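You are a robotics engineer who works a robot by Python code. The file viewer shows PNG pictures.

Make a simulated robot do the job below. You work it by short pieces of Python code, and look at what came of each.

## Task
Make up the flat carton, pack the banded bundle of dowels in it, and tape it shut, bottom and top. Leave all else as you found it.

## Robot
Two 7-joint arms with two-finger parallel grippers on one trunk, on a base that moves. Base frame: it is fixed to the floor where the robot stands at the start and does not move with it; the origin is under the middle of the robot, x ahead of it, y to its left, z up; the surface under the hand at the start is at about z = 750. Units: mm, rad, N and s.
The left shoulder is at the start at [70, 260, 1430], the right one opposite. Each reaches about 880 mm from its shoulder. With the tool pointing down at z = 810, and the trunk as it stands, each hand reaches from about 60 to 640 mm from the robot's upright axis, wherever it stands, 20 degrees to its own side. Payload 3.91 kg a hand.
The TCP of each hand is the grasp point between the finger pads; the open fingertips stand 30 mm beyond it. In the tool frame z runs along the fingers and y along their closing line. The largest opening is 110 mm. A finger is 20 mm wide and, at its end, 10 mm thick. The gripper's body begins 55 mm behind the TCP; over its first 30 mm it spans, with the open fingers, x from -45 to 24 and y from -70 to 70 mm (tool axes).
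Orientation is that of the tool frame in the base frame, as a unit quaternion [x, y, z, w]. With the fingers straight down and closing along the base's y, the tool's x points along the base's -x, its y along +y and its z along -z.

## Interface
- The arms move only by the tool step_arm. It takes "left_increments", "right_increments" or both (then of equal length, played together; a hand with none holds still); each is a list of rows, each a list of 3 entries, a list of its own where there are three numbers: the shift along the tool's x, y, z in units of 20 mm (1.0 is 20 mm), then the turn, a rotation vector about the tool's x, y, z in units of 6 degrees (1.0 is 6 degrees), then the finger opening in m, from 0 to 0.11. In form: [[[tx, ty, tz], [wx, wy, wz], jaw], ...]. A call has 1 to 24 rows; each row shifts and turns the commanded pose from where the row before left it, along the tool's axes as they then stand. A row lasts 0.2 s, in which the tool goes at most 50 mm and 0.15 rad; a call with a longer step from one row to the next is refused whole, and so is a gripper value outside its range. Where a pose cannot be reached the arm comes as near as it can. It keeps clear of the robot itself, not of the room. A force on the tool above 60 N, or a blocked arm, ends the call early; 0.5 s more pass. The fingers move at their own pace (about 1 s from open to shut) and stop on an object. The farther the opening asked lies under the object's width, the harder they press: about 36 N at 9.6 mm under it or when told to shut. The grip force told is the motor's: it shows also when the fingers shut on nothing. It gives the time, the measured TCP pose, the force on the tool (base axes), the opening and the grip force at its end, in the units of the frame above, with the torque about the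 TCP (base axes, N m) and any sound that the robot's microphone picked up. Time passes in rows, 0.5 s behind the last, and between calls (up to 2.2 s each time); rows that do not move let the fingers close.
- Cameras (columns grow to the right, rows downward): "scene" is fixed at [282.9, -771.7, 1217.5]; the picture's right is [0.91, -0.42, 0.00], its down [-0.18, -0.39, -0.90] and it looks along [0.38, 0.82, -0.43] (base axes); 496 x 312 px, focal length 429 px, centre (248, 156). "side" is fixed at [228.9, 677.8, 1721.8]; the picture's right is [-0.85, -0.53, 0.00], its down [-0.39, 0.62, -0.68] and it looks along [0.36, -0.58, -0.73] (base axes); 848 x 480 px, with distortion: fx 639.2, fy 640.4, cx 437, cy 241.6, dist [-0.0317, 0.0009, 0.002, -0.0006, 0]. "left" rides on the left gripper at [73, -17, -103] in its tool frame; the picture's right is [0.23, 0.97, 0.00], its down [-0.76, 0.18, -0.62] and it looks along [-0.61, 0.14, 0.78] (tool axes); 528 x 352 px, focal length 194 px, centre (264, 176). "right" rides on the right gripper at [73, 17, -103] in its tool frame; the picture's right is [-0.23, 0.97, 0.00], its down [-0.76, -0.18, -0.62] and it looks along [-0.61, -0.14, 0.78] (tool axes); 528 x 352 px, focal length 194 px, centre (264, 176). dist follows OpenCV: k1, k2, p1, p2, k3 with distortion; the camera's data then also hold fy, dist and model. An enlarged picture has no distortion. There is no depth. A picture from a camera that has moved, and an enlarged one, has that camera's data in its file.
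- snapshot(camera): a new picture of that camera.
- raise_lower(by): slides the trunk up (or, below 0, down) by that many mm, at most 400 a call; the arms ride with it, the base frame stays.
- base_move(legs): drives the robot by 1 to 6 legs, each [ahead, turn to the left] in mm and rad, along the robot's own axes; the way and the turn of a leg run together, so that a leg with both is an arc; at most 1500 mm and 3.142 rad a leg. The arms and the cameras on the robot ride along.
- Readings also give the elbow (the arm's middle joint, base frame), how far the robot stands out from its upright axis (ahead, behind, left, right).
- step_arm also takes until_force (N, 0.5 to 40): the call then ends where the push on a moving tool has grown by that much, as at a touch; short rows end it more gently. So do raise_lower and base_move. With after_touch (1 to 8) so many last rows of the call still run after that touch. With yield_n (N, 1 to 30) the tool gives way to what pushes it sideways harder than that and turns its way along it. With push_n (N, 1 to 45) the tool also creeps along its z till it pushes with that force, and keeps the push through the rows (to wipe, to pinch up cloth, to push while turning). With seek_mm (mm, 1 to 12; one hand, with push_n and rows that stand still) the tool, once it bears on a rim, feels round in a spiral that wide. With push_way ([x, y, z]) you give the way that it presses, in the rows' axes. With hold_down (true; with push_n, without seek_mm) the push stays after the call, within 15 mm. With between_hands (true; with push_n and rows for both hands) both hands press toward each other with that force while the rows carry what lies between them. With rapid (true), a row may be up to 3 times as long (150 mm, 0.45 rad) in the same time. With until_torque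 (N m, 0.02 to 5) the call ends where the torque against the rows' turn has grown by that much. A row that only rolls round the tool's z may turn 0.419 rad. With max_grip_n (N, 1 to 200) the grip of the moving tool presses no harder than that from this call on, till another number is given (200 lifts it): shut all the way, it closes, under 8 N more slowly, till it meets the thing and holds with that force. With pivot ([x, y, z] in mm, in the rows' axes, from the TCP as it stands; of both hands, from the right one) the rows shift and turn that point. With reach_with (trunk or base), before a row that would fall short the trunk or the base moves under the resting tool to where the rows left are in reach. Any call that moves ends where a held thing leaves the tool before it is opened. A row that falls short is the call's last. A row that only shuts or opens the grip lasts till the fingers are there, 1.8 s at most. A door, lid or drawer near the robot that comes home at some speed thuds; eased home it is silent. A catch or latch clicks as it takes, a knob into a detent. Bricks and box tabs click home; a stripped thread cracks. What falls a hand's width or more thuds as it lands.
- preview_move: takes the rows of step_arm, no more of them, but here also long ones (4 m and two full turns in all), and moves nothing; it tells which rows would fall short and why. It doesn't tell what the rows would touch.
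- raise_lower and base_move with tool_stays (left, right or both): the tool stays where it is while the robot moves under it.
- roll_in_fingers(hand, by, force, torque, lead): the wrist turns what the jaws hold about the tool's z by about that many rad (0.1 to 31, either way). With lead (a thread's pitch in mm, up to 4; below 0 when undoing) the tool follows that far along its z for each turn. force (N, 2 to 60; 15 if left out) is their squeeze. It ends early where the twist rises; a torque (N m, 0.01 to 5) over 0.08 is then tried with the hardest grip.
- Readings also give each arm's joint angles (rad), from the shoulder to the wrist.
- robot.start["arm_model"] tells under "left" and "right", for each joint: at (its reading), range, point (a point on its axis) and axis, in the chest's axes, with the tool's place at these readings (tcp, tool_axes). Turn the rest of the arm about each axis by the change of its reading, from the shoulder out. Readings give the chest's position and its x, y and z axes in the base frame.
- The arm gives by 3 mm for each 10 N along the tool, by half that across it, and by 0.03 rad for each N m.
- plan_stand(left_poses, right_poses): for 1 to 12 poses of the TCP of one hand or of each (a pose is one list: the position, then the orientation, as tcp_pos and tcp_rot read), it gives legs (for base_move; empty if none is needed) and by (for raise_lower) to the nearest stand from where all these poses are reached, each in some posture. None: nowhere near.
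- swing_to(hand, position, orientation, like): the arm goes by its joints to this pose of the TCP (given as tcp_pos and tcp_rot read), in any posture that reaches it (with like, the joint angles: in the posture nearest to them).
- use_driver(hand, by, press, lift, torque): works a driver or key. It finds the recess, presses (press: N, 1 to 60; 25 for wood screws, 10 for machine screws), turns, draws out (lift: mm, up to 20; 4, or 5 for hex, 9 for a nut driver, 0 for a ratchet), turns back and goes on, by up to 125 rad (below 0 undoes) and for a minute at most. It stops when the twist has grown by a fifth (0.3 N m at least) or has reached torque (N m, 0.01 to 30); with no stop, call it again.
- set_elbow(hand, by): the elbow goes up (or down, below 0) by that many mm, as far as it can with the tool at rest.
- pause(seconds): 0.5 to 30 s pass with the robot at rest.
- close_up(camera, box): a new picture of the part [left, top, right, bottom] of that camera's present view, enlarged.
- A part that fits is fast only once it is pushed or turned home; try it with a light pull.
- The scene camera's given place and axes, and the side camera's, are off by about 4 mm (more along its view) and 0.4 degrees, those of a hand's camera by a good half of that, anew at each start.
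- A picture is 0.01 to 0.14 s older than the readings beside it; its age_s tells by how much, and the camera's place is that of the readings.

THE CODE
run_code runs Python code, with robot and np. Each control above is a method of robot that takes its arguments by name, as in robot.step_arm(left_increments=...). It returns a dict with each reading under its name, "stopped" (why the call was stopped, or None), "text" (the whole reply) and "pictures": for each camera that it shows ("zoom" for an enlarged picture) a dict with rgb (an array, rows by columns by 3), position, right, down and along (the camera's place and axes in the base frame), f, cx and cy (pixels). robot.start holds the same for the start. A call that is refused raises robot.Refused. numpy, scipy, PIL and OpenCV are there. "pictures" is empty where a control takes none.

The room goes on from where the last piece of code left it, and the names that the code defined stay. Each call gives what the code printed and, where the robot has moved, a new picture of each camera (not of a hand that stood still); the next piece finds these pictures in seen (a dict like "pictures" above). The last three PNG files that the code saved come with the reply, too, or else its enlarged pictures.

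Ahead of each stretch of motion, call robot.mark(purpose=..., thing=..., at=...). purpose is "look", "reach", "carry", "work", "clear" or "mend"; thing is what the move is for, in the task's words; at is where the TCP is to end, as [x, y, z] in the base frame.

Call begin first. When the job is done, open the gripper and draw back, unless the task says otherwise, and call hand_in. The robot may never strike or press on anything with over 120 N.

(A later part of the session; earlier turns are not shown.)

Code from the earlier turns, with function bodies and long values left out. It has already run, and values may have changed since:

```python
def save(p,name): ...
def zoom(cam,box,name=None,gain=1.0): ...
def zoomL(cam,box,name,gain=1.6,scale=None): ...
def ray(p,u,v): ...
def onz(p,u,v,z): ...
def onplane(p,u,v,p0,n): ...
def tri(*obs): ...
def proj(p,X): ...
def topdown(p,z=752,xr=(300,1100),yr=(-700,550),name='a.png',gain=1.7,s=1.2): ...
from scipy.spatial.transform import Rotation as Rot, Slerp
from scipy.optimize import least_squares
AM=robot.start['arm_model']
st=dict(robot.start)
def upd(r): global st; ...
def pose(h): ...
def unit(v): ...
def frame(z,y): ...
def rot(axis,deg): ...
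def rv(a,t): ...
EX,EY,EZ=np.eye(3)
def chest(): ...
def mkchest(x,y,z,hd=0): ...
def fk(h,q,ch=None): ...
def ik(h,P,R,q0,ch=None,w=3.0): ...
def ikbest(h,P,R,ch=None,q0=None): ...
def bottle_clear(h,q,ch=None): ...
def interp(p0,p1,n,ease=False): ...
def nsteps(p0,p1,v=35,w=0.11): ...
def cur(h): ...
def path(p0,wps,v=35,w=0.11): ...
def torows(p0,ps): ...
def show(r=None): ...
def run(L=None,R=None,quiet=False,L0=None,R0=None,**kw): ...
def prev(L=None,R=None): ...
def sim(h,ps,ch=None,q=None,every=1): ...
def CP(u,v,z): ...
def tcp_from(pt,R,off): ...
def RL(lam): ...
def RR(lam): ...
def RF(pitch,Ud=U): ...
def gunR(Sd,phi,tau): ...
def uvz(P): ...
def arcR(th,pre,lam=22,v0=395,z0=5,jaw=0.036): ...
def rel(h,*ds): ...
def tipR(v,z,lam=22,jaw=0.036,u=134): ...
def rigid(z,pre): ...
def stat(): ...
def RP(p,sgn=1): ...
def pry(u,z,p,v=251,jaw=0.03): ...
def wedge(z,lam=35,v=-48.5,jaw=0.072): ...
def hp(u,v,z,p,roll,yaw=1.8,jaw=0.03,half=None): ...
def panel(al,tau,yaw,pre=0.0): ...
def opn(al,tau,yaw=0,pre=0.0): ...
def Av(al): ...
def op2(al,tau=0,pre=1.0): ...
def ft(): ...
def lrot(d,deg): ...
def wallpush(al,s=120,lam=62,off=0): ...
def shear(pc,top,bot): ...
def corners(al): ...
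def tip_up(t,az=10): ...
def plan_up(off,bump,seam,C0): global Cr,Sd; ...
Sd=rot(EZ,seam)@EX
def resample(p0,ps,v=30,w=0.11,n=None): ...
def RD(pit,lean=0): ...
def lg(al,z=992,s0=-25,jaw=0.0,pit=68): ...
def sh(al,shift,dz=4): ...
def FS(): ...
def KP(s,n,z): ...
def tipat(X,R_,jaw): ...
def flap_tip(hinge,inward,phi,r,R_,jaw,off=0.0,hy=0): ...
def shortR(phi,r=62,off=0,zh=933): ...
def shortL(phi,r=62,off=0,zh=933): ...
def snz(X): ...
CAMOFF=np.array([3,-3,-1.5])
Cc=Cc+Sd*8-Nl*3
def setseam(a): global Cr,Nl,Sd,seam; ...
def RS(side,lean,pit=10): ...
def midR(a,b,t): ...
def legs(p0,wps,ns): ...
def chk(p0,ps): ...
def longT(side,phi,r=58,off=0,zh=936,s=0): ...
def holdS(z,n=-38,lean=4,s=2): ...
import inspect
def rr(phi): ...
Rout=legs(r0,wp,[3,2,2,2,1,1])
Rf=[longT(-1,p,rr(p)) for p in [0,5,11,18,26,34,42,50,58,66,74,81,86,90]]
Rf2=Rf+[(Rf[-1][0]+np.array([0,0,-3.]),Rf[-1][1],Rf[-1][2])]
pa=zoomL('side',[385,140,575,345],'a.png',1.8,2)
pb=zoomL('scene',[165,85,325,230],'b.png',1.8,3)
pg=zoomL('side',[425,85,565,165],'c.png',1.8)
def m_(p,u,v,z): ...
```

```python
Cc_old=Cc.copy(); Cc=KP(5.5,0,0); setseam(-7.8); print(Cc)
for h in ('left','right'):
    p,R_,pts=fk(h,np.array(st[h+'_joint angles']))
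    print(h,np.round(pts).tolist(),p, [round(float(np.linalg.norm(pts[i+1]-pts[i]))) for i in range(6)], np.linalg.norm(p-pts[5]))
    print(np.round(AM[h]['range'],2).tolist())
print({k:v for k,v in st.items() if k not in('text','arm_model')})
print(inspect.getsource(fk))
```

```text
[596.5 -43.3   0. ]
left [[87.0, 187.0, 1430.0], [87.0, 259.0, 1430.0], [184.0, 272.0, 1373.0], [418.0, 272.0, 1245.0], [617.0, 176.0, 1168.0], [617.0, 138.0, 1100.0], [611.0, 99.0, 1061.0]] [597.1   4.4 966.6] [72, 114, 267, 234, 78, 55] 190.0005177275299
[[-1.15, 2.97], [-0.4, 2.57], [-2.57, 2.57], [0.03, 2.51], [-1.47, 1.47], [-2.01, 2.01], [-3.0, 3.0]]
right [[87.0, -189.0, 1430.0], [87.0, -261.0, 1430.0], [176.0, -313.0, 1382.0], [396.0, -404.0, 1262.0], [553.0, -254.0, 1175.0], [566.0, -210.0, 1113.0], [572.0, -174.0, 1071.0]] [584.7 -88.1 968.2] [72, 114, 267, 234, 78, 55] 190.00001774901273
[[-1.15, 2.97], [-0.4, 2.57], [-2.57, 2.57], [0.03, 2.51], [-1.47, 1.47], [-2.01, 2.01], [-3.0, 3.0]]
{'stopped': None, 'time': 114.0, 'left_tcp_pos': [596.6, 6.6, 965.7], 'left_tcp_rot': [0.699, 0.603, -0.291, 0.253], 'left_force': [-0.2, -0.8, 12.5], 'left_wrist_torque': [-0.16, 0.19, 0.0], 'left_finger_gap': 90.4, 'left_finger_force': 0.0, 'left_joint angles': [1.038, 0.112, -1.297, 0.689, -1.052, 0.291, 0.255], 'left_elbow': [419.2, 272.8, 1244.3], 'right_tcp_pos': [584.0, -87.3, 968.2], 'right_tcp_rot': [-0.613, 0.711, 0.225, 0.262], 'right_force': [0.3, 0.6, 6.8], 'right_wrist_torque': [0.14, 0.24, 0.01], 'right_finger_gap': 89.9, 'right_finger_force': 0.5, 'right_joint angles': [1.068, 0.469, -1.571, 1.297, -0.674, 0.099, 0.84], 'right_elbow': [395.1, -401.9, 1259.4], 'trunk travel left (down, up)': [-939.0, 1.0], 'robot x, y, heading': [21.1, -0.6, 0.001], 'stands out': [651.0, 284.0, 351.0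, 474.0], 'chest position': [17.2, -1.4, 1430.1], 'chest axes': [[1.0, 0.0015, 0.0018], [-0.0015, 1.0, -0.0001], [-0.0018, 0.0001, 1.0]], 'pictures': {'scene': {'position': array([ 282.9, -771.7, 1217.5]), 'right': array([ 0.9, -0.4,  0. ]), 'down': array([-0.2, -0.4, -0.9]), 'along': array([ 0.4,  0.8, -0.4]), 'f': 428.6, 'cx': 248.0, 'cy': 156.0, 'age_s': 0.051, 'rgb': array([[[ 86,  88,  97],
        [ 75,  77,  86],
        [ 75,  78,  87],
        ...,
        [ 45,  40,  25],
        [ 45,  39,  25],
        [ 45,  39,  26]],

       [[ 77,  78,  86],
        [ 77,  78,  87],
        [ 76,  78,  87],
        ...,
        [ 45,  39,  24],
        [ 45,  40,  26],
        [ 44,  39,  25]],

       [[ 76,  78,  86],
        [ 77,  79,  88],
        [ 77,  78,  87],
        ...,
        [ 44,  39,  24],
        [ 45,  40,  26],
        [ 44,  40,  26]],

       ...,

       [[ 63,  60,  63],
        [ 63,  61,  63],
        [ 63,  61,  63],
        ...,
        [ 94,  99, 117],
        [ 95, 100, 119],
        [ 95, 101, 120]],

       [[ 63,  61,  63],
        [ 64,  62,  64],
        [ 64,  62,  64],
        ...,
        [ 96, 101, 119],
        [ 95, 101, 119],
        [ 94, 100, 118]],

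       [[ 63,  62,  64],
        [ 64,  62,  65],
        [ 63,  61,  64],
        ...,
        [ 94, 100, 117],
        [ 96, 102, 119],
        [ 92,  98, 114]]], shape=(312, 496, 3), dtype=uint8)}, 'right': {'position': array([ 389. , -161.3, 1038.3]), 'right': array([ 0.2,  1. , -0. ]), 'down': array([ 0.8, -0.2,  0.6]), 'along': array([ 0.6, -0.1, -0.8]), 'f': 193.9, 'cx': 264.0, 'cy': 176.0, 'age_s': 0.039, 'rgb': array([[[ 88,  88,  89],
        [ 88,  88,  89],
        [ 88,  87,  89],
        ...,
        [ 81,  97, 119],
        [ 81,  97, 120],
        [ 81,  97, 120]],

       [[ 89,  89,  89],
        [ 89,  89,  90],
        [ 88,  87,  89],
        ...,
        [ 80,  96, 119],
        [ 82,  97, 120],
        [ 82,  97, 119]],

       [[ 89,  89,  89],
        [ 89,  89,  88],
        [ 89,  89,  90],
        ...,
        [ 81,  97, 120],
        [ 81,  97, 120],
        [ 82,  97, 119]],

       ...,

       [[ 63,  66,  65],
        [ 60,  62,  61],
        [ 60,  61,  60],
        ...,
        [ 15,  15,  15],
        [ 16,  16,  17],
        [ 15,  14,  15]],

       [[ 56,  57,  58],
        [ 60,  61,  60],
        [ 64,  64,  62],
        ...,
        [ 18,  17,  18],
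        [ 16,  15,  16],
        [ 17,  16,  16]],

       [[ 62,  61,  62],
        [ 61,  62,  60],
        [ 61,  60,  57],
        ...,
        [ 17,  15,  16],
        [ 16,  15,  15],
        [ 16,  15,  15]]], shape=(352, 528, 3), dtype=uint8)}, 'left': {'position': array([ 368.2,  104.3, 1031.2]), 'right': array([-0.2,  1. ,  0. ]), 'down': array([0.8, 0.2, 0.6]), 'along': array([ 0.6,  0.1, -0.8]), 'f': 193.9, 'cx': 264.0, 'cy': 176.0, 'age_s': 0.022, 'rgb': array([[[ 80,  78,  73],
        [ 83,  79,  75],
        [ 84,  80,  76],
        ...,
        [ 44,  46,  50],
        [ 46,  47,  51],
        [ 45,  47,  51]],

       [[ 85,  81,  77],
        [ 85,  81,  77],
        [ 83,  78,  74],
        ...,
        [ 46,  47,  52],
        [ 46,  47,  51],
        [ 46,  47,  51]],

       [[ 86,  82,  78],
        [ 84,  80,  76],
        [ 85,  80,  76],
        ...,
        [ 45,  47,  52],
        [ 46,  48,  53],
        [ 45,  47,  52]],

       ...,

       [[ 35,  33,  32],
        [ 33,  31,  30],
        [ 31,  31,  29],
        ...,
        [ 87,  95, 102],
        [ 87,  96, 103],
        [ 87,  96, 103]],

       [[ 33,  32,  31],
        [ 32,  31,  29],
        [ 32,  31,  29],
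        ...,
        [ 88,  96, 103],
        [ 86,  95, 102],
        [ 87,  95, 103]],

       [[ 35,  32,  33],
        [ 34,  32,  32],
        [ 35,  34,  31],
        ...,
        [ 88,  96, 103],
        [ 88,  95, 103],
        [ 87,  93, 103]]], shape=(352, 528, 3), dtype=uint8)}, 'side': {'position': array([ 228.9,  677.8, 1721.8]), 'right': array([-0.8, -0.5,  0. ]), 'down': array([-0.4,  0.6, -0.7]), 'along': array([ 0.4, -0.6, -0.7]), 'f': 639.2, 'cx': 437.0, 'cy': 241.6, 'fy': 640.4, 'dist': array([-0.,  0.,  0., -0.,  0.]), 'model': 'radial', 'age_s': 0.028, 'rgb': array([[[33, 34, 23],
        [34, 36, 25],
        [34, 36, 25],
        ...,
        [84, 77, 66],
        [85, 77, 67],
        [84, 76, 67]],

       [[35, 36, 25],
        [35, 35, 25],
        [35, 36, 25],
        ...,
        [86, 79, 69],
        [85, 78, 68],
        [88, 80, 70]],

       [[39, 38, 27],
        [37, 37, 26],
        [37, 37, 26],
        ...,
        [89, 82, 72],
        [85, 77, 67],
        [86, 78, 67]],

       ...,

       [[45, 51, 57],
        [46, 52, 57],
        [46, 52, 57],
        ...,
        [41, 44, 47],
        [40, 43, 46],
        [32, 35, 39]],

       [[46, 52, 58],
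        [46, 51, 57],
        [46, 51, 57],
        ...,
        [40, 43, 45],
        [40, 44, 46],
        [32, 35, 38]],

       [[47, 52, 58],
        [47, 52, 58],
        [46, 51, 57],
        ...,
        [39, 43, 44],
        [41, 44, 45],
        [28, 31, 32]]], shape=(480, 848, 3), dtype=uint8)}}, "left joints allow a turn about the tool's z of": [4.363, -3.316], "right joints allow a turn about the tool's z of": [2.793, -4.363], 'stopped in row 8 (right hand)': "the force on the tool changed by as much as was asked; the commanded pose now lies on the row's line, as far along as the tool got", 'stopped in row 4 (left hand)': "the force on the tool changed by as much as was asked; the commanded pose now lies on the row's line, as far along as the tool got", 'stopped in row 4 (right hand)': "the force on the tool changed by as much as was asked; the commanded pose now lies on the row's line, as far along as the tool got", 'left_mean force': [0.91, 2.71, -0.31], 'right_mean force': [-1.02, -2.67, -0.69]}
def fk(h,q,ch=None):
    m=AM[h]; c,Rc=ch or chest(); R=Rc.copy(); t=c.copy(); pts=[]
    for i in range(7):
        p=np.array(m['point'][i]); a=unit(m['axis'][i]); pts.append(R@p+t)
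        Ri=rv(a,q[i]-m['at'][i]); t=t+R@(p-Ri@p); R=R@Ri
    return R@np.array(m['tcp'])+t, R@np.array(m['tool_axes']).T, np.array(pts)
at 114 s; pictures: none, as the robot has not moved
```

```python
import time
GA,GB,GC=-195.,35.,16.
def gunpose(roller,Sd_,phi,tau,sg,g=None):
    ga,gb,gc=g or (GA,GB,GC)
    c=np.cross(Sd_,EZ); ph,ta=np.radians([phi,tau]); a=np.cos(ph)*Sd_-np.sin(ph)*EZ; b=np.sin(ph)*Sd_+np.cos(ph)*EZ
    return (np.array(roller)+ga*a+gb*b+gc*c,frame(-np.cos(ta)*c+np.sin(ta)*a,sg*b),0.0)
def flatpose(roller,yaw,tau,sg,jaw=0.0,g=None):
    ga,gb,gc=g or (GA,GB,GC)
    a=rot(EZ,yaw)@EX; b=np.cross(EZ,a); ta=np.radians(tau)
    return (np.array(roller)+ga*a+gb*b+gc*EZ,frame(-np.cos(ta)*EZ+np.sin(ta)*a,sg*b),jaw)
def ikc(h,P,R,q0,ch=None,wl=3.0,w=1.0):
    lo,hi=np.array(AM[h]['range']).T; q0=np.clip(np.array(q0,float),lo+.02,hi-.02)
    def f(q):
        p,r,_=fk(h,q,ch)
        return np.r_[p-P,300*Rot.from_matrix(r@R.T).as_rotvec(),wl*((2*q-lo-hi)/(hi-lo))**3,w*(q-q0)]
    s=least_squares(f,q0,bounds=(lo+.01,hi-.01),max_nfev=40); return s.x,float(np.linalg.norm(s.fun[:6]))
def margin(h,q):
    lo,hi=np.array(AM[h]['range']).T; return float(np.minimum(q-lo,hi-q).min())
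def strokekeys(tau,sg,zt=937.5):
    return [gunpose(KP(134,0,zt-52),Sd,100,tau,sg),gunpose(KP(130,0,zt+9),Sd,75,tau,sg),gunpose(KP(60,0,zt+12),Sd,45,tau,sg),gunpose(KP(-121,0,zt+12),Sd,38,tau,sg),gunpose(KP(-134,0,zt-60),Sd,36,tau,sg),gunpose(KP(-155,0,zt-85),Sd,80,tau,sg)]
t0=time.time()
for (bx,by,hd,cz) in [(18,0,0,1430),(80,0,0,1400),(80,0,15,1400),(120,0,0,1400)]:
  for tau in (28,40):
    ch=mkchest(bx,by,cz,hd); q=np.array([0.9,0.3,-0.6,1.0,-0.5,-0.3,-1.0]); print((bx,by,hd,cz),tau)
    for P,R_,_ in strokekeys(tau,-1):
        q,e=ikc('right',P,R_,q,ch); pts=fk('right',q,ch)[2]
        print('   ',P,'e%.0f m%.2f'%(e,margin('right',q)),np.round(q,2).tolist(),'elb',np.round(pts[3]),'wr',np.round(pts[5]))
print(time.time()-t0)
```

```text
(18, 0, 0, 1430) 28
    [ 794.8  -86.6 1071.5] e51 m0.15 [1.23, 0.06, -2.01, 0.18, -0.0, 1.17, 1.46] elb [ 442. -256. 1292.] wr [ 731. -252. 1179.]
    [ 706.6  -74.5 1143.9] e0 m0.87 [1.31, 0.47, -1.64, 1.16, -0.36, 0.47, 0.83] elb [ 427. -405. 1339.] wr [ 661. -238. 1230.]
    [ 541.7  -51.9 1112.1] e0 m0.60 [0.87, 0.71, -1.41, 1.91, -0.13, -0.22, 0.16] elb [ 324. -484. 1235.] wr [ 456. -210. 1175.]
    [ 343.6  -24.8 1097.1] e0 m0.17 [0.25, 0.7, -1.28, 2.34, 0.15, -0.53, -0.55] elb [ 172. -481. 1133.] wr [ 251. -181. 1152.]
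    [ 325.7  -22.3 1020.4] e0 m0.39 [0.08, 0.65, -1.24, 2.12, 0.18, -0.29, -0.71] elb [ 123. -467. 1114.] wr [ 231. -179. 1073.]
    [ 441.4  -38.2 1050.6] e0 m0.55 [0.58, 0.66, -1.11, 1.97, -0.55, -0.2, 0.61] elb [ 271. -472. 1173.] wr [ 403. -202. 1138.]
(18, 0, 0, 1430) 40
    [ 794.8  -86.6 1071.5] e49 m0.15 [1.19, -0.1, 0.9, 0.18, -0.0, -1.36, -1.58] elb [ 447. -245. 1308.] wr [ 741. -233. 1208.]
    [ 706.6  -74.5 1143.9] e0 m0.21 [1.02, 0.25, -0.57, 1.0, -1.26, -0.23, 0.25] elb [ 417. -337. 1258.] wr [ 656. -214. 1262.]
    [ 541.7  -51.9 1112.1] e0 m0.52 [0.47, 0.49, -0.7, 1.99, -0.68, -0.6, 0.03] elb [ 265. -420. 1135.] wr [ 436. -184. 1199.]
    [ 343.6  -24.8 1097.1] e0 m0.11 [-0.18, 0.4, -0.75, 2.41, -0.14, -0.82, -0.79] elb [  47. -389. 1075.] wr [ 228. -156. 1172.]
    [ 325.7  -22.3 1020.4] e0 m0.32 [-0.21, 0.47, -0.93, 2.19, 0.13, -0.52, -0.97] elb [  33. -410. 1085.] wr [ 208. -153. 1092.]
    [ 441.4  -38.2 1050.6] e0 m0.48 [0.65, 0.61, -1.09, 2.03, -0.78, -0.44, 0.79] elb [ 297. -454. 1180.] wr [ 401. -179. 1171.]
(80, 0, 0, 1400) 28
    [ 794.8  -86.6 1071.5] e0 m0.39 [1.3, 0.16, -1.86, 0.42, -0.37, 1.1, 1.14] elb [ 512. -291. 1291.] wr [ 787. -255. 1159.]
    [ 706.6  -74.5 1143.9] e0 m0.99 [1.26, 0.62, -1.48, 1.52, -0.47, 0.25, 0.85] elb [ 461. -455. 1303.] wr [ 661. -238. 1230.]
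    [ 541.7  -51.9 1112.1] e0 m0.35 [0.76, 0.77, -1.3, 2.16, -0.18, -0.39, 0.15] elb [ 357. -503. 1194.] wr [ 456. -210. 1175.]
    [ 343.6  -24.8 1097.1] e3 m0.01 [-0.1, 0.62, -1.02, 2.5, 0.01, -0.64, -0.74] elb [ 133. -459. 1077.] wr [ 252. -181. 1149.]
    [ 325.7  -22.3 1020.4] e0 m0.23 [-0.17, 0.64, -1.12, 2.29, 0.15, -0.36, -0.9] elb [ 110. -464. 1082.] wr [ 231. -179. 1073.]
    [ 441.4  -38.2 1050.6] e0 m0.30 [0.49, 0.72, -1.07, 2.21, -0.57, -0.36, 0.66] elb [ 305. -488. 1139.] wr [ 403. -202. 1138.]
(80, 0, 0, 1400) 40
    [ 794.8  -86.6 1071.5] e0 m0.39 [1.39, 0.11, -2.04, 0.43, -0.44, 1.08, 1.18] elb [ 520. -273. 1317.] wr [ 796. -234. 1192.]
    [ 706.6  -74.5 1143.9] e0 m0.87 [1.39, 0.59, -1.57, 1.57, -0.6, 0.09, 0.96] elb [ 477. -444. 1340.] wr [ 656. -214. 1262.]
    [ 541.7  -51.9 1112.1] e0 m0.27 [0.82, 0.72, -1.34, 2.25, -0.26, -0.74, 0.24] elb [ 377. -488. 1198.] wr [ 436. -184. 1199.]
    [ 343.6  -24.8 1097.1] e19 m0.01 [-0.4, 0.34, -0.78, 2.5, 0.0, -0.8, -1.09] elb [  29. -364. 1056.] wr [ 232. -150. 1153.]
    [ 325.7  -22.3 1020.4] e0 m0.17 [-0.35, 0.49, -1.02, 2.34, 0.31, -0.54, -1.19] elb [  45. -414. 1069.] wr [ 208. -153. 1092.]
    [ 441.4  -38.2 1050.6] e0 m0.23 [0.71, 0.67, -1.23, 2.28, -0.74, -0.59, 0.95] elb [ 362. -473. 1168.] wr [ 401. -179. 1171.]
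(80, 0, 15, 1400) 28
    [ 794.8  -86.6 1071.5] e0 m0.39 [1.06, 0.63, -0.99, 0.84, -1.08, 0.56, 0.59] elb [ 546. -353. 1258.] wr [ 787. -255. 1159.]
    [ 706.6  -74.5 1143.9] e0 m0.73 [0.83, 0.95, -0.9, 1.78, -0.68, 0.1, 0.79] elb [ 474. -469. 1254.] wr [ 661. -238. 1230.]
    [ 541.7  -51.9 1112.1] e0 m0.17 [0.25, 0.99, -0.84, 2.34, -0.13, -0.45, 0.04] elb [ 368. -507. 1186.] wr [ 456. -210. 1175.]
    [ 343.6  -24.8 1097.1] e23 m0.01 [-0.6, 0.54, -0.61, 2.5, 0.01, -0.41, -0.95] elb [  98. -449. 1110.] wr [ 253. -179. 1125.]
    [ 325.7  -22.3 1020.4] e0 m0.17 [-0.45, 0.68, -1.01, 2.34, 0.39, -0.24, -1.06] elb [ 154. -473. 1112.] wr [ 231. -179. 1073.]
    [ 441.4  -38.2 1050.6] e0 m0.15 [0.21, 0.98, -0.98, 2.37, -0.25, -0.42, 0.55] elb [ 354. -505. 1175.] wr [ 403. -202. 1138.]
(80, 0, 15, 1400) 40
    [ 794.8  -86.6 1071.5] e0 m0.31 [1.18, 0.6, -1.13, 0.84, -1.16, 0.45, 0.64] elb [ 561. -339. 1287.] wr [ 796. -234. 1192.]
    [ 706.6  -74.5 1143.9] e0 m0.68 [1.06, 0.96, -1.12, 1.84, -0.77, -0.06, 0.94] elb [ 500. -462. 1296.] wr [ 656. -214. 1262.]
    [ 541.7  -51.9 1112.1] e0 m0.08 [0.35, 0.95, -0.92, 2.43, -0.15, -0.82, 0.08] elb [ 387. -490. 1180.] wr [ 436. -184. 1198.]
    [ 343.6  -24.8 1097.1] e37 m0.01 [-0.77, 0.22, -0.5, 2.5, 0.01, -0.51, -1.25] elb [  -1. -360. 1115.] wr [ 225. -147. 1131.]
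    [ 325.7  -22.3 1020.4] e0 m0.13 [-0.57, 0.5, -0.97, 2.39, 0.55, -0.37, -1.32] elb [  90. -432. 1101.] wr [ 208. -153. 1092.]
    [ 441.4  -38.2 1050.6] e0 m0.06 [0.48, 0.96, -1.18, 2.45, -0.44, -0.71, 0.83] elb [ 409. -484. 1192.] wr [ 401. -179. 1171.]
(120, 0, 0, 1400) 28
    [ 794.8  -86.6 1071.5] e0 m0.55 [1.23, 0.3, -1.38, 0.69, -0.91, 0.73, 0.69] elb [ 541. -341. 1281.] wr [ 787. -255. 1159.]
    [ 706.6  -74.5 1143.9] e0 m0.81 [1.08, 0.66, -1.21, 1.68, -0.65, 0.11, 0.79] elb [ 474. -469. 1260.] wr [ 661. -238. 1230.]
    [ 541.7  -51.9 1112.1] e0 m0.24 [0.55, 0.76, -1.1, 2.27, -0.28, -0.48, 0.07] elb [ 355. -501. 1157.] wr [ 456. -210. 1175.]
    [ 343.6  -24.8 1097.1] e14 m0.01 [-0.31, 0.58, -0.95, 2.5, 0.0, -0.56, -0.91] elb [ 106. -447. 1080.] wr [ 254. -179. 1137.]
    [ 325.7  -22.3 1020.4] e0 m0.20 [-0.29, 0.64, -1.13, 2.31, 0.2, -0.32, -1.02] elb [ 112. -464. 1090.] wr [ 231. -179. 1073.]
    [ 441.4  -38.2 1050.6] e0 m0.21 [0.42, 0.74, -1.11, 2.3, -0.51, -0.44, 0.61] elb [ 324. -495. 1134.] wr [ 403. -202. 1138.]
(120, 0, 0, 1400) 40
    [ 794.8  -86.6 1071.5] e0 m0.50 [1.33, 0.25, -1.54, 0.68, -0.97, 0.68, 0.76] elb [ 554. -323. 1312.] wr [ 796. -234. 1192.]
    [ 706.6  -74.5 1143.9] e0 m0.73 [1.25, 0.64, -1.36, 1.73, -0.74, -0.04, 0.95] elb [ 498. -461. 1304.] wr [ 656. -214. 1262.]
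    [ 541.7  -51.9 1112.1] e0 m0.16 [0.62, 0.71, -1.17, 2.35, -0.32, -0.83, 0.16] elb [ 378. -484. 1159.] wr [ 436. -184. 1198.]
    [ 343.6  -24.8 1097.1] e27 m0.01 [-0.6, 0.29, -0.74, 2.5, 0.0, -0.68, -1.26] elb [  -1. -348. 1084.] wr [ 229. -147. 1144.]
    [ 325.7  -22.3 1020.4] e0 m0.15 [-0.45, 0.5, -1.09, 2.36, 0.39, -0.47, -1.31] elb [  52. -417. 1083.] wr [ 208. -153. 1092.]
    [ 441.4  -38.2 1050.6] e0 m0.14 [0.69, 0.69, -1.32, 2.38, -0.66, -0.7, 0.93] elb [ 393. -478. 1165.] wr [ 401. -179. 1171.]
3.128047466278076
at 114 s; pictures: none, as the robot has not moved
```

```python
def holdL(n,z,lean=65,s=-80,jaw=0.025,yaw=0):
    R_=rot(EZ,yaw)@RS(1,lean)
    return (tcp_from(KP(s,n,z),R_,[9.5,0,30]),R_,jaw)
res=[]
t0=time.time()
for tau in (18,28):
 for bx in (40,80,120):
  for by in (-140,-70,0):
   for hd in (-24,-12,0,12):
    ch=mkchest(bx,by,1428,hd); q=np.array([0.9,0.3,-0.9,1.0,-0.5,0.3,0.6]); ms=[]
    ks=strokekeys(tau,-1)
    for P,R_,_ in (ks[0],ks[2],ks[3],ks[4]):
        q,e=ikc('right',P,R_,q,ch); ms.append(margin('right',q)-e/20)
    P,R_,_=holdL(-6,937.5); ql,e=ikc('left',P,R_,[0.6,0.4,-1.0,1.4,-0.3,0,0],ch)
    res.append((min(ms[0]-0.25,*ms[1:]),tau,bx,by,hd,np.round(ms,2).tolist(),round(margin('left',ql)-e/20,2),np.round(ql,2).tolist()))
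res.sort(reverse=True)
for x in res[:22]: print(x)
print(time.time()-t0)
```

```text
(0.247722972685316, 18, 80, -140, 12, [0.63, 0.47, 0.25, 0.49], 0.65, [0.9, 0.38, -1.48, 1.16, -0.81, 0.61, 0.31])
(0.22751658623113896, 18, 120, -140, 12, [0.8, 0.38, 0.23, 0.48], 0.66, [0.82, 0.47, -1.42, 1.34, -0.81, 0.5, 0.33])
(0.21154232972347078, 28, 80, -140, 12, [0.63, 0.4, 0.21, 0.45], 0.65, [0.9, 0.38, -1.48, 1.16, -0.81, 0.61, 0.31])
(0.19957735740223106, 28, 120, -140, 12, [0.72, 0.31, 0.2, 0.45], 0.66, [0.82, 0.47, -1.42, 1.34, -0.81, 0.5, 0.33])
(0.1873369431894017, 18, 120, -140, 0, [0.44, 0.53, 0.29, 0.52], 0.73, [0.63, 0.72, -1.23, 1.55, -0.73, 0.42, 0.37])
(0.17863290380510308, 18, 120, -70, 0, [0.58, 0.45, 0.18, 0.42], 0.75, [0.62, 0.59, -1.23, 1.55, -0.72, 0.29, 0.42])
(0.16604807976066865, 28, 120, -140, 0, [0.42, 0.46, 0.26, 0.49], 0.73, [0.63, 0.72, -1.23, 1.55, -0.73, 0.42, 0.37])
(0.1425876212584501, 18, 80, -70, 12, [0.7, 0.4, 0.14, 0.39], 0.67, [0.87, 0.27, -1.44, 1.15, -0.8, 0.5, 0.36])
(0.12899198809419682, 28, 120, -70, 0, [0.57, 0.36, 0.13, 0.37], 0.75, [0.62, 0.59, -1.23, 1.55, -0.72, 0.29, 0.42])
(0.12088949165929391, 18, 120, -70, 12, [0.78, 0.3, 0.12, 0.38], 0.68, [0.79, 0.35, -1.39, 1.34, -0.79, 0.39, 0.38])
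(0.11972559048100724, 28, 40, -70, 12, [0.39, 0.41, 0.12, 0.36], 0.57, [0.95, 0.17, -1.52, 0.93, -0.78, 0.65, 0.34])
(0.1070012602084477, 18, 120, 0, 0, [0.61, 0.4, 0.11, 0.35], 0.76, [0.62, 0.44, -1.23, 1.51, -0.7, 0.19, 0.45])
(0.08996913615395899, 28, 80, -70, 12, [0.72, 0.31, 0.09, 0.34], 0.67, [0.87, 0.27, -1.44, 1.15, -0.8, 0.5, 0.36])
(0.08473127691868199, 18, 40, 0, 12, [0.33, 0.47, 0.12, 0.37], 0.44, [0.93, 0.04, -1.52, 0.87, -0.74, 0.58, 0.38])
(0.08362619919358966, 18, 80, 0, 12, [0.7, 0.37, 0.08, 0.34], 0.53, [0.84, 0.13, -1.43, 1.1, -0.77, 0.42, 0.39])
(0.07660424235986774, 28, 120, -70, 12, [0.7, 0.22, 0.08, 0.34], 0.68, [0.79, 0.35, -1.39, 1.34, -0.79, 0.39, 0.38])
(0.06202509163206976, 18, 40, -70, 12, [0.31, 0.5, 0.18, 0.42], 0.57, [0.95, 0.17, -1.52, 0.93, -0.78, 0.65, 0.34])
(0.0606553858896968, 18, 120, 0, 12, [0.76, 0.27, 0.06, 0.33], 0.61, [0.76, 0.21, -1.38, 1.29, -0.77, 0.29, 0.41])
(0.046446072120212206, 28, 40, 0, 12, [0.42, 0.37, 0.05, 0.3], 0.44, [0.93, 0.04, -1.52, 0.87, -0.74, 0.58, 0.38])
(0.041830646618497704, 28, 120, 0, 0, [0.64, 0.31, 0.04, 0.29], 0.76, [0.62, 0.44, -1.23, 1.51, -0.7, 0.19, 0.45])
(0.014615954996876877, 28, 80, 0, 12, [0.71, 0.27, 0.01, 0.28], 0.53, [0.84, 0.13, -1.43, 1.1, -0.77, 0.42, 0.39])
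(-0.016963429440944137, 28, 120, 0, 12, [0.69, 0.17, -0.02, 0.27], 0.61, [0.76, 0.21, -1.38, 1.29, -0.77, 0.29, 0.41])
19.952784776687622
at 114 s; pictures: none, as the robot has not moved
```

```python
def mapto(ch,ps):
    c0,R0_=chest(); c1,R1=ch; T=R0_@R1.T
    return [(c0+T@(np.array(P)-c1),T@R_,j) for P,R_,j in ps]
def prev_at(ch,L=None,R=None): prev(L=mapto(ch,L) if L else None,R=mapto(ch,R) if R else None)
def strokekeys(tau,sg,zt=937.5):
    return [gunpose(KP(134,0,zt-52),Sd,100,tau,sg),gunpose(KP(130,0,zt+9),Sd,75,tau,sg),gunpose(KP(20,0,zt+12),Sd,45,tau,sg),gunpose(KP(-121,0,zt+12),Sd,30,tau,sg),gunpose(KP(-134,0,zt-60),Sd,30,tau,sg),gunpose(KP(-155,0,zt-85),Sd,80,tau,sg)]
ROLLER0=np.array([928,-455,780.5])-CAMOFF
for stand in [(130,-140,1428,0),(130,-170,1428,8),(110,-140,1428,12),(150,-170,1428,0)]:
  for tau in (10,18):
    ch=mkchest(*stand); print('==',stand,tau)
    ks=strokekeys(tau,-1)
    Ls=[holdL(-6,937.5)]*3+[holdL(55,937.5)]*4
    prev_at(ch,L=Ls,R=[gunpose(KP(134,0,1000),Sd,70,tau,-1)]+ks)
    for cz in (1400,1340):
        ch2=mkchest(stand[0],stand[1],cz,stand[3])
        P,R_,_=flatpose(ROLLER0,17,tau,-1)
        for q0 in ([1.0,0.3,-0.9,1.0,-1.0,-0.5,-2.0],):
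            q,e=ikc('right',P,R_,q0,ch2); pts=fk('right',q,ch2)[2]
            print('  pick',cz,P,'e%.0f m%.2f'%(e,margin('right',q)),np.round(q,2).tolist(),'elb',np.round(pts[3]),'bottle %.0f'%bottle_clear('right',q,ch2))
```

```text
== (130, -140, 1428, 0) 10
every row is in reach
  pick 1400 [ 728.3 -475.5  798. ] e0 m0.57 [0.89, 0.4, -1.3, 0.61, -0.86, -0.26, -1.89] elb [ 485. -521. 1181.] bottle 82
  pick 1340 [ 728.3 -475.5  798. ] e0 m0.47 [0.95, 0.54, -1.31, 0.93, -0.99, -0.35, -1.69] elb [ 482. -569. 1150.] bottle 82
== (130, -140, 1428, 0) 18
every row is in reach
  pick 1400 [ 728.3 -475.5  798. ] e0 m0.76 [0.8, 0.51, -1.23, 0.84, -0.71, -0.32, -1.89] elb [ 453. -561. 1167.] bottle 58
  pick 1340 [ 728.3 -475.5  798. ] e0 m0.61 [0.84, 0.62, -1.19, 1.09, -0.86, -0.43, -1.75] elb [ 449. -597. 1132.] bottle 58
== (130, -170, 1428, 8) 10
every row is in reach
  pick 1400 [ 728.3 -475.5  798. ] e0 m0.60 [0.76, 0.61, -1.17, 0.92, -0.87, -0.39, -1.74] elb [ 494. -576. 1172.] bottle 82
  pick 1340 [ 728.3 -475.5  798. ] e0 m0.48 [0.87, 0.72, -1.28, 1.17, -0.98, -0.4, -1.51] elb [ 503. -610. 1151.] bottle 82
== (130, -170, 1428, 8) 18
every row is in reach
  pick 1400 [ 728.3 -475.5  798. ] e0 m0.77 [0.66, 0.68, -1.12, 1.07, -0.7, -0.43, -1.78] elb [ 466. -603. 1162.] bottle 58
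  pick 1340 [ 728.3 -475.5  798. ] e0 m0.62 [0.72, 0.78, -1.11, 1.29, -0.84, -0.5, -1.62] elb [ 468. -633. 1132.] bottle 58
== (110, -140, 1428, 12) 10
every row is in reach
  pick 1400 [ 728.3 -475.5  798. ] e0 m0.62 [0.75, 0.7, -1.17, 0.86, -0.84, -0.29, -1.77] elb [ 492. -550. 1182.] bottle 82
  pick 1340 [ 728.3 -475.5  798. ] e0 m0.51 [0.83, 0.82, -1.23, 1.12, -0.95, -0.33, -1.58] elb [ 494. -587. 1159.] bottle 82
== (110, -140, 1428, 12) 18
every row is in reach
  pick 1400 [ 728.3 -475.5  798. ] e0 m0.79 [0.63, 0.77, -1.09, 1.02, -0.68, -0.33, -1.8] elb [ 463. -579. 1173.] bottle 58
  pick 1340 [ 728.3 -475.5  798. ] e0 m0.66 [0.68, 0.88, -1.07, 1.25, -0.81, -0.41, -1.65] elb [ 462. -611. 1145.] bottle 58
== (150, -170, 1428, 0) 10
every row is in reach
  pick 1400 [ 728.3 -475.5  798. ] e0 m0.59 [0.83, 0.44, -1.23, 0.81, -0.88, -0.4, -1.81] elb [ 488. -566. 1169.] bottle 82
  pick 1340 [ 728.3 -475.5  798. ] e0 m0.46 [0.93, 0.55, -1.32, 1.08, -1.01, -0.42, -1.56] elb [ 495. -603. 1145.] bottle 82
== (150, -170, 1428, 0) 18
every row is in reach
  pick 1400 [ 728.3 -475.5  798. ] e0 m0.75 [0.74, 0.53, -1.19, 0.99, -0.71, -0.44, -1.84] elb [ 459. -597. 1157.] bottle 58
  pick 1340 [ 728.3 -475.5  798. ] e0 m0.59 [0.8, 0.62, -1.18, 1.22, -0.87, -0.52, -1.67] elb [ 461. -628. 1123.] bottle 58
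at 114 s; pictures: scene, side
```

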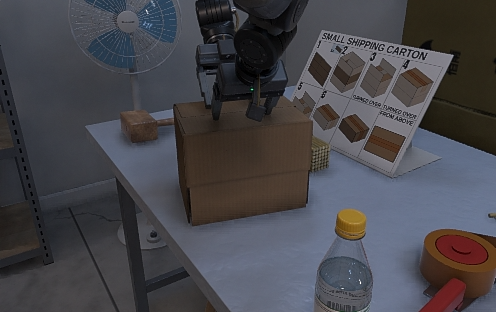

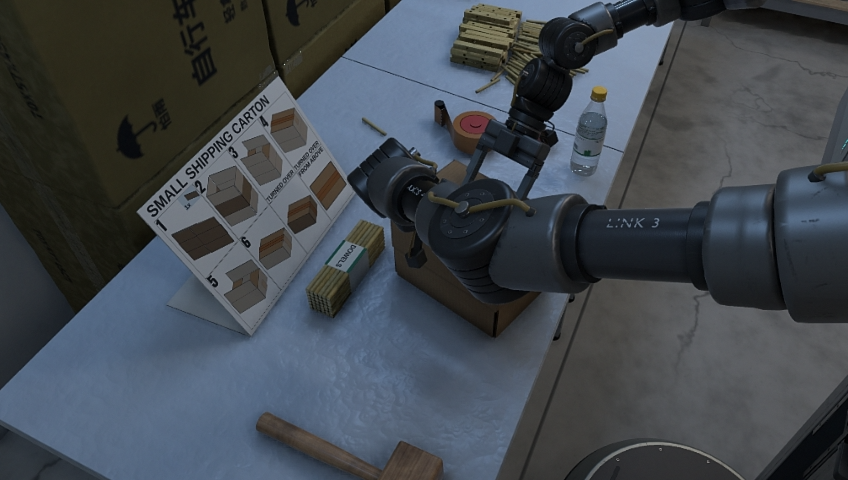

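```python
TAU=15
STAND=(130,-150,1429,5); chS=mkchest(*STAND)
Lpre=holdL(-10,1070,lean=66)
Ltr=mapto(chS,[Lpre])[0]
Rpick=flatpose(ROLLER0,17,TAU,-1,0.06)
Rpk_m=mapto(chS,[Rpick])[0]
Rtr=(np.array([500,-200,1055.]),midR(pose('right')[1],Rpk_m[1],0.5),0.06)
cl,cr=cur('left'),cur('right')
L1=(cl[0]+np.array([0,6,60.]),cl[1],cl[2]); R1=(cr[0]+np.array([0,-6,60.]),cr[1],cr[2])
Lc=legs(cl,[(cl[0]+np.array([0,0,8.]),cl[1],cl[2]),L1,Ltr],[1,3,10]); Rc_=legs(cr,[(cr[0]+np.array([0,0,8.]),cr[1],cr[2]),R1,Rtr],[1,3,10])
chk(cl,Lc);chk(cr,Rc_); prev(L=Lc,R=Rc_)
ql=sim('left',Lc,every=6); qr=sim('right',Rc_,every=6)
# after the drive
P,R_,_=fk('right',qr,chS); r_after=(P,R_,0.06)
Rpre=(Rpick[0]-Rpick[1][:,2]*95,Rpick[1],0.06)
Rg=legs(r_after,[(np.array([700,-440,1010.]),midR(R_,Rpick[1],0.7),0.06),Rpre,Rpick],[7,5,4])
q=sim('right',Rg,chS,qr,every=2)
print('top taping')
for cz in (1429,1380):
    ch=mkchest(130,-150,cz,5); q=np.array([0.9,0.3,-0.9,1.0,-0.5,0.3,0.6])
    for P,R_,_ in strokekeys(TAU,-1,853):
        q,e=ikc('right',P,R_,q,ch); print(cz,P,'e%.0f m%.2f b%.0f'%(e,margin('right',q),bottle_clear('right',q,ch)),np.round(q,2).tolist())
```

```text
max step 21 mm 0.037 rad
max step 17 mm 0.104 rad
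every row is in reach
l 0 [596.6   6.6 973.7] err 0.0 [1.04, 0.14, -1.28, 0.74, -1.06, 0.26, 0.28] elb [ 417.4  281.3 1245.4] bottle 455
l 6 [ 542.6   37.5 1045.8] err 0.0 [0.94, 0.4, -1.08, 1.32, -1.14, 0.16, 0.51] elb [ 385.   379.9 1229.2] bottle 504
l 12 [ 434.7   87.4 1086. ] err 0.0 [0.69, 0.67, -0.91, 1.8, -1.07, 0.28, 0.61] elb [ 300.4  473.4 1201.2] bottle 573
l 13 [ 416.7   95.7 1092.7] err 0.0 [0.65, 0.71, -0.89, 1.86, -1.05, 0.3, 0.62] elb [ 284.9  486.6 1200.1] bottle 585
r 0 [584.  -87.3 976.2] err 0.0 [1.08, 0.48, -1.57, 1.32, -0.68, 0.09, 0.85] elb [ 396.7 -407.2 1265.4] bottle 214
r 6 [ 558.8 -125.3 1036.2] err 0.0 [1.23, 0.59, -1.61, 1.56, -0.83, 0.07, 0.73] elb [ 399.9 -446.5 1319.9] bottle 206
r 12 [ 508.4 -189.3 1052.3] err 0.0 [1.38, 0.69, -1.76, 1.8, -0.97, -0.03, 0.31] elb [ 391.8 -479.4 1367.3] bottle 205
r 13 [ 500. -200. 1055.] err 0.0 [1.4, 0.71, -1.78, 1.85, -0.99, -0.06, 0.24] elb [ 389.2 -484.8 1373.8] bottle 209
r 0 [ 637.7 -325.6 1046.9] err 0.0 [1.42, 0.72, -1.81, 1.81, -0.99, -0.06, 0.1] elb [ 540.1 -603.5 1375.4] bottle 133
r 2 [ 658.5 -363.7 1034.6] err 0.0 [1.44, 0.74, -1.87, 1.75, -0.98, -0.08, -0.17] elb [ 536.1 -611.  1380.4] bottle 124
r 4 [ 679.2 -401.9 1022.3] err 0.0 [1.45, 0.77, -1.92, 1.68, -0.95, -0.1, -0.44] elb [ 531.2 -618.8 1383.3] bottle 127
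r 6 [ 700. -440. 1010.] err 0.0 [1.46, 0.79, -1.98, 1.61, -0.89, -0.13, -0.71] elb [ 525.4 -627.1 1384.2] bottle 125
r 8 [ 701.9 -457.1  961.9] err 0.0 [1.37, 0.78, -2.04, 1.53, -0.76, -0.18, -0.9] elb [ 522.8 -624.  1358.6] bottle 98
r 10 [ 703.8 -474.2  913.8] err 0.0 [1.28, 0.75, -2.09, 1.42, -0.61, -0.2, -1.08] elb [ 520.  -617.3 1331.2] bottle 80
r 12 [ 710.7 -480.9  866.8] err 0.0 [1.19, 0.69, -2.12, 1.25, -0.49, -0.16, -1.18] elb [ 521.2 -597.5 1298.9] bottle 68
r 14 [ 722.4 -477.3  820.9] err 0.0 [1.09, 0.58, -2.12, 1.01, -0.43, -0.07, -1.21] elb [ 523.  -561.7 1260.3] bottle 69
r 15 [ 728.3 -475.5  798. ] err 0.0 [1.03, 0.51, -2.12, 0.86, -0.4, 0.0, -1.23] elb [ 521.  -538.9 1238.3] bottle 67
top taping
1429 [794.8 -86.6 987. ] e3 m0.18 b194 [0.97, -0.03, -1.69, 0.21, -0.01, 1.04, 1.19]
1429 [ 706.6  -74.5 1059.4] e0 m0.82 b165 [0.92, 0.42, -1.47, 1.38, -0.13, 0.22, 0.65]
1429 [ 502.1  -46.5 1027.6] e0 m0.65 b133 [0.42, 0.45, -1.41, 1.86, 0.13, -0.19, -0.3]
1429 [324.5 -22.2 992.8] e0 m0.65 b264 [-0.04, 0.34, -1.44, 1.87, 0.33, -0.09, -1.04]
1429 [311.6 -20.4 920.8] e0 m0.68 b282 [-0.1, 0.28, -1.38, 1.59, 0.27, 0.14, -1.03]
1429 [441.4 -38.2 966.1] e0 m0.76 b155 [0.17, 0.37, -1.13, 1.75, -0.23, -0.12, 0.11]
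1380 [794.8 -86.6 987. ] e0 m0.55 b168 [1.02, 0.15, -1.36, 0.61, -0.48, 0.76, 0.83]
1380 [ 706.6  -74.5 1059.4] e0 m0.84 b132 [0.87, 0.44, -1.23, 1.5, -0.36, 0.12, 0.61]
1380 [ 502.1  -46.5 1027.6] e0 m0.51 b113 [0.38, 0.45, -1.26, 2.01, -0.01, -0.33, -0.29]
1380 [324.5 -22.2 992.8] e0 m0.48 b265 [-0.08, 0.34, -1.38, 2.03, 0.28, -0.23, -1.11]
1380 [311.6 -20.4 920.8] e0 m0.72 b275 [-0.12, 0.31, -1.36, 1.79, 0.25, -0.01, -1.08]
1380 [441.4 -38.2 966.1] e0 m0.60 b139 [0.2, 0.39, -1.12, 1.92, -0.25, -0.26, 0.18]
at 114 s; pictures: scene, side
```

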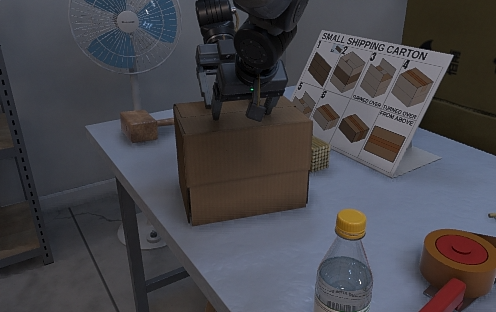

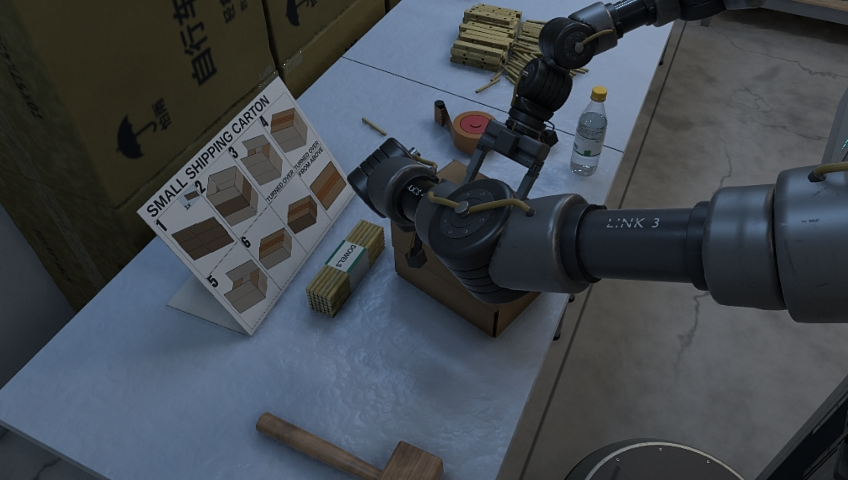

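```python
robot.mark(purpose='clear',thing='carton',at=Rtr[0].tolist())
r=run(L=Lc,R=Rc_)
pa=zoomL('side',[370,80,650,350],'a.png')
pb=zoomL('scene',[130,0,440,290],'b.png',scale=2)
pg=zoomL('side',[425,85,565,165],'c.png',1.8,2)
```

```text
left [ 417.6   95.5 1089.8] z [-0.2, -0.89, -0.42] y [0.98, -0.22, -0.0] F [ 0.1  0.1 -1.1] T [-0.02, 0.01, 0.05] gap 24.5 0.1 q [0.64, 0.69, -0.86, 1.86, -1.08, 0.28, 0.62]
right [ 498.3 -198.9 1051.7] z [0.01, 0.33, -0.95] y [-0.66, -0.71, -0.25] F [-0.1 -0.4 -0.8] T [0.01, -0.01, 0.0] gap 59.8 0.1 q [1.42, 0.71, -1.8, 1.86, -0.98, -0.07, 0.25]
t 117.8 chest [  17.8    0.2 1428.9] stopped: None
  > left joints allow a turn about the tool's z of: [3.665, -2.443]
  > right joints allow a turn about the tool's z of: [2.793, -3.316]
at 118 s; pictures: scene, right, left, side, a.png, b.png, c.png
```

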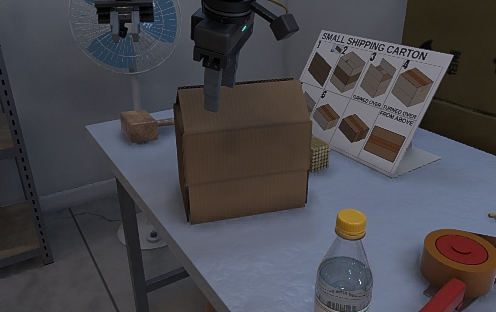

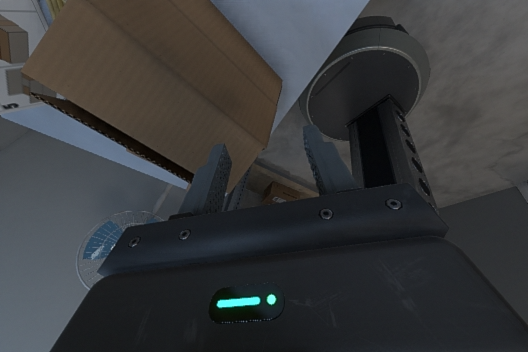

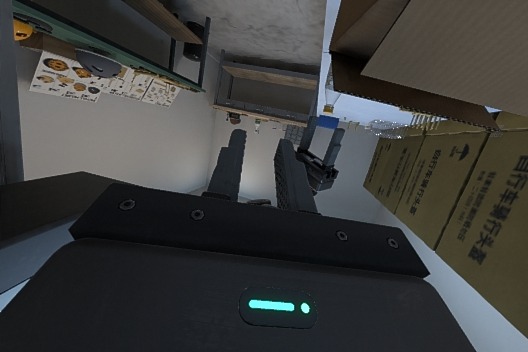

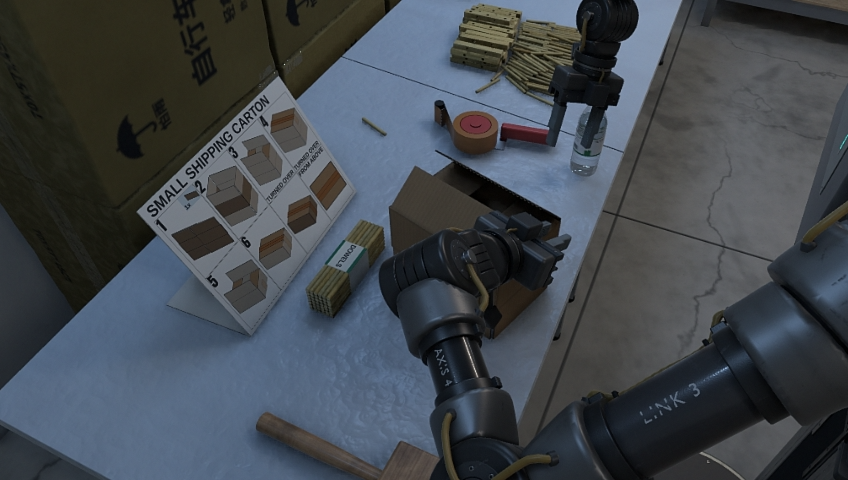

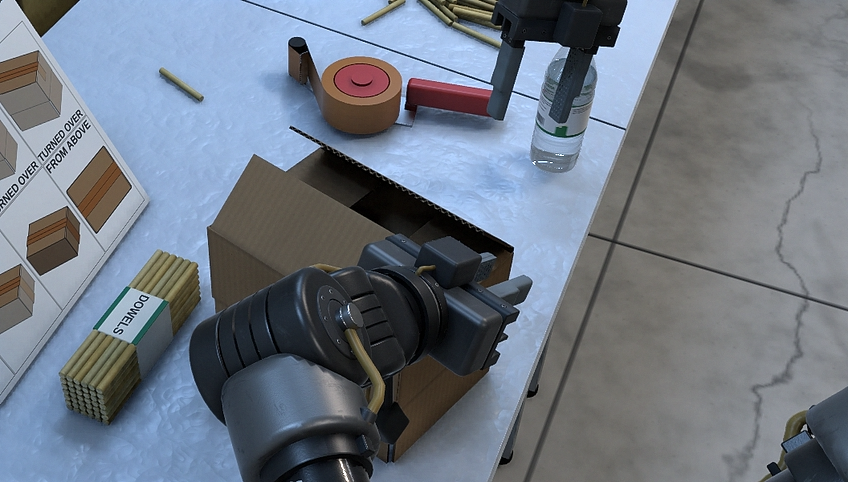

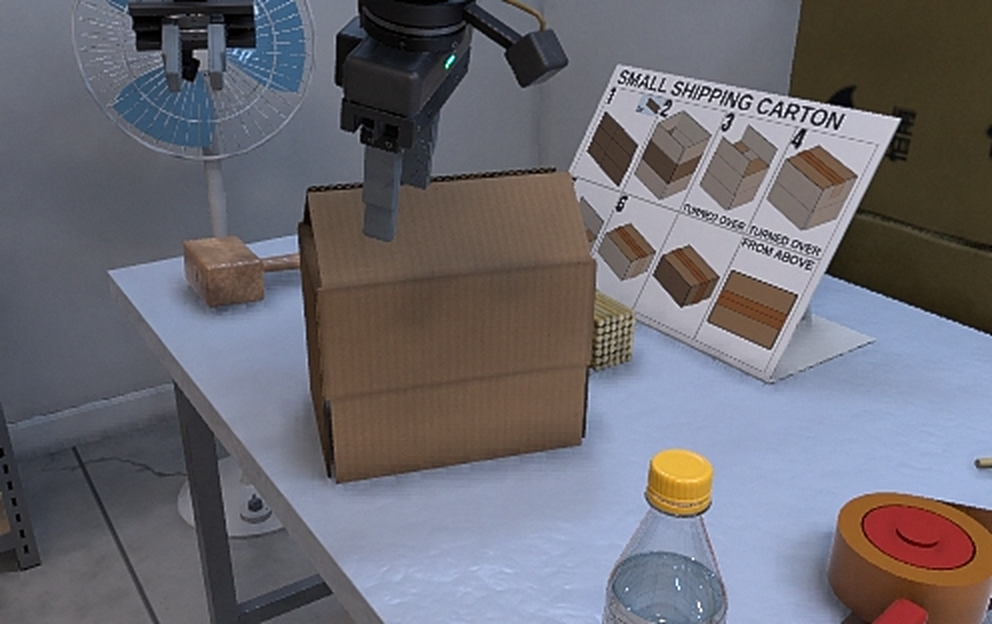

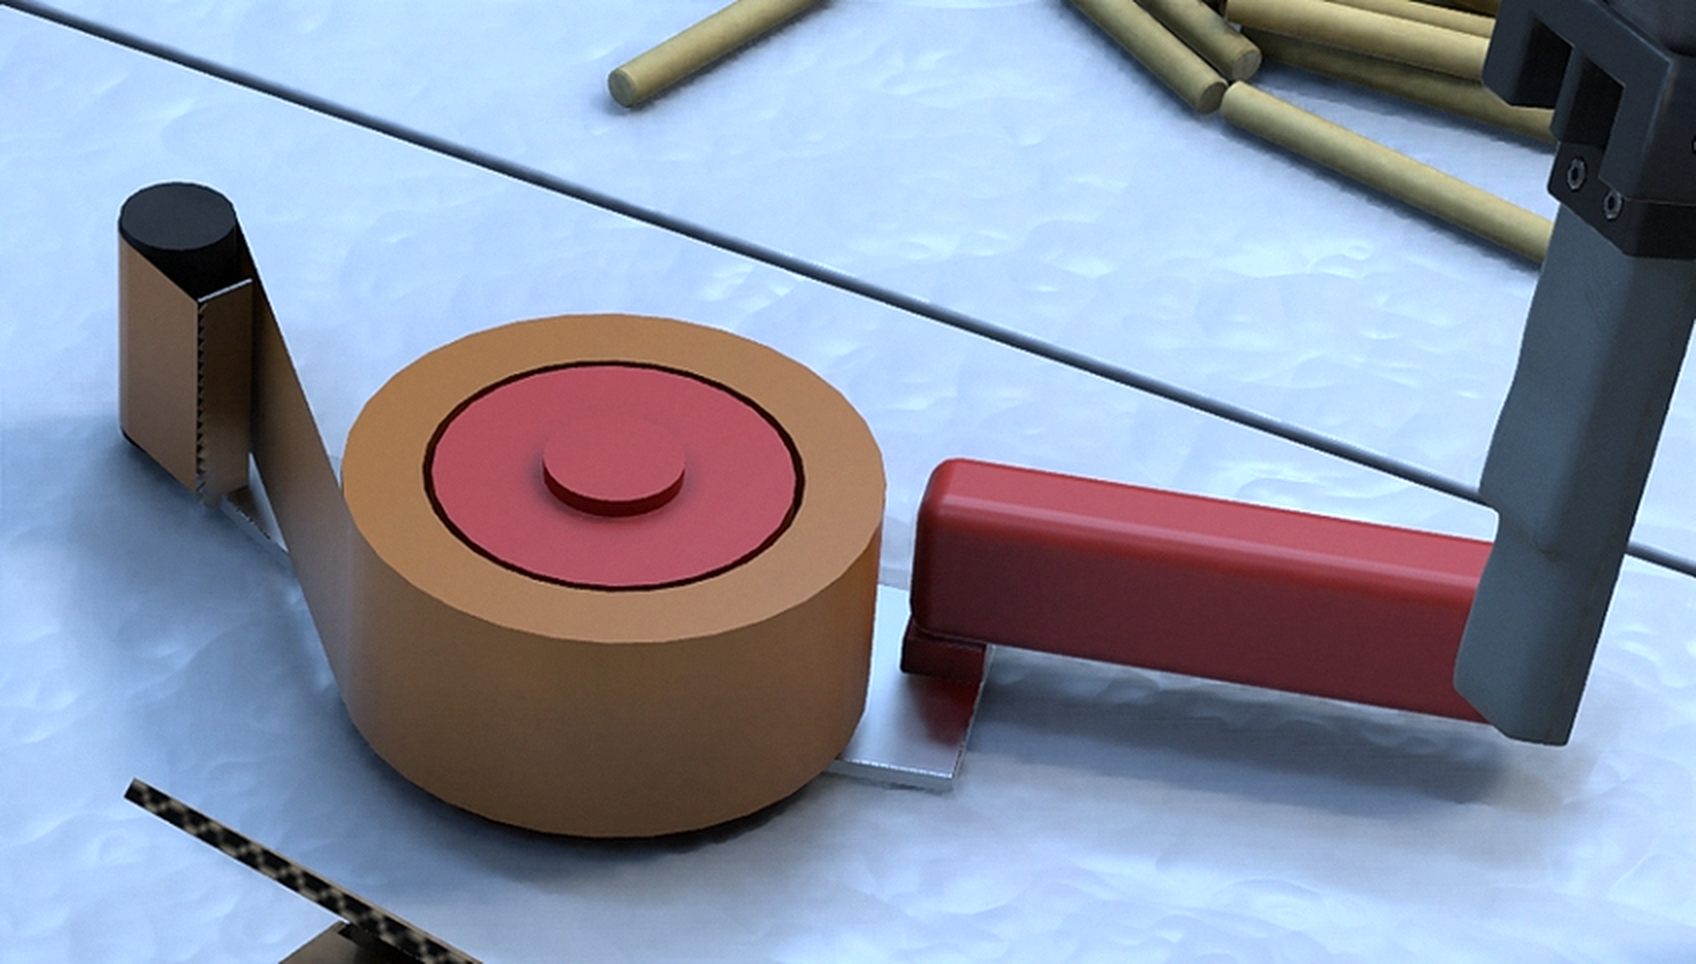

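```python
robot.mark(purpose='reach',thing='tape gun',at=Rpick[0].tolist())
x,y,hd=st['robot x, y, heading']; d=np.array([132-x,-150-y]); br=np.arctan2(d[1],d[0])
r=upd(robot.base_move(legs=[[0,float(br-hd)],[float(np.linalg.norm(d)),0],[0,float(np.radians(5)-br)]]))
show(r); print(st['robot x, y, heading'])
pg=zoomL('side',[425,85,565,165],'c.png',1.8,2)
pb2=zoomL('scene',[400,220,496,312],'b.png',1.8,2)
```

```text
left [ 517.5  -33.3 1088.7] z [-0.14, -0.9, -0.42] y [0.99, -0.15, -0.01] F [0.9 0.  0.4] T [-0.03, 0.05, 0.02] gap 24.5 0.1 q [0.63, 0.69, -0.86, 1.86, -1.07, 0.28, 0.62]
right [ 618.1 -318.7 1052.2] z [-0.01, 0.32, -0.95] y [-0.61, -0.75, -0.25] F [-0.3  1.4  0.4] T [0.01, 0.02, 0.0] gap 59.8 0.0 q [1.42, 0.71, -1.8, 1.86, -0.98, -0.07, 0.25]
t 124.5 chest [ 125.4 -153.  1429. ] stopped: None
[127.1, -154.5, 0.067]
at 124 s; pictures: scene, right, left, side, c.png, b.png
```

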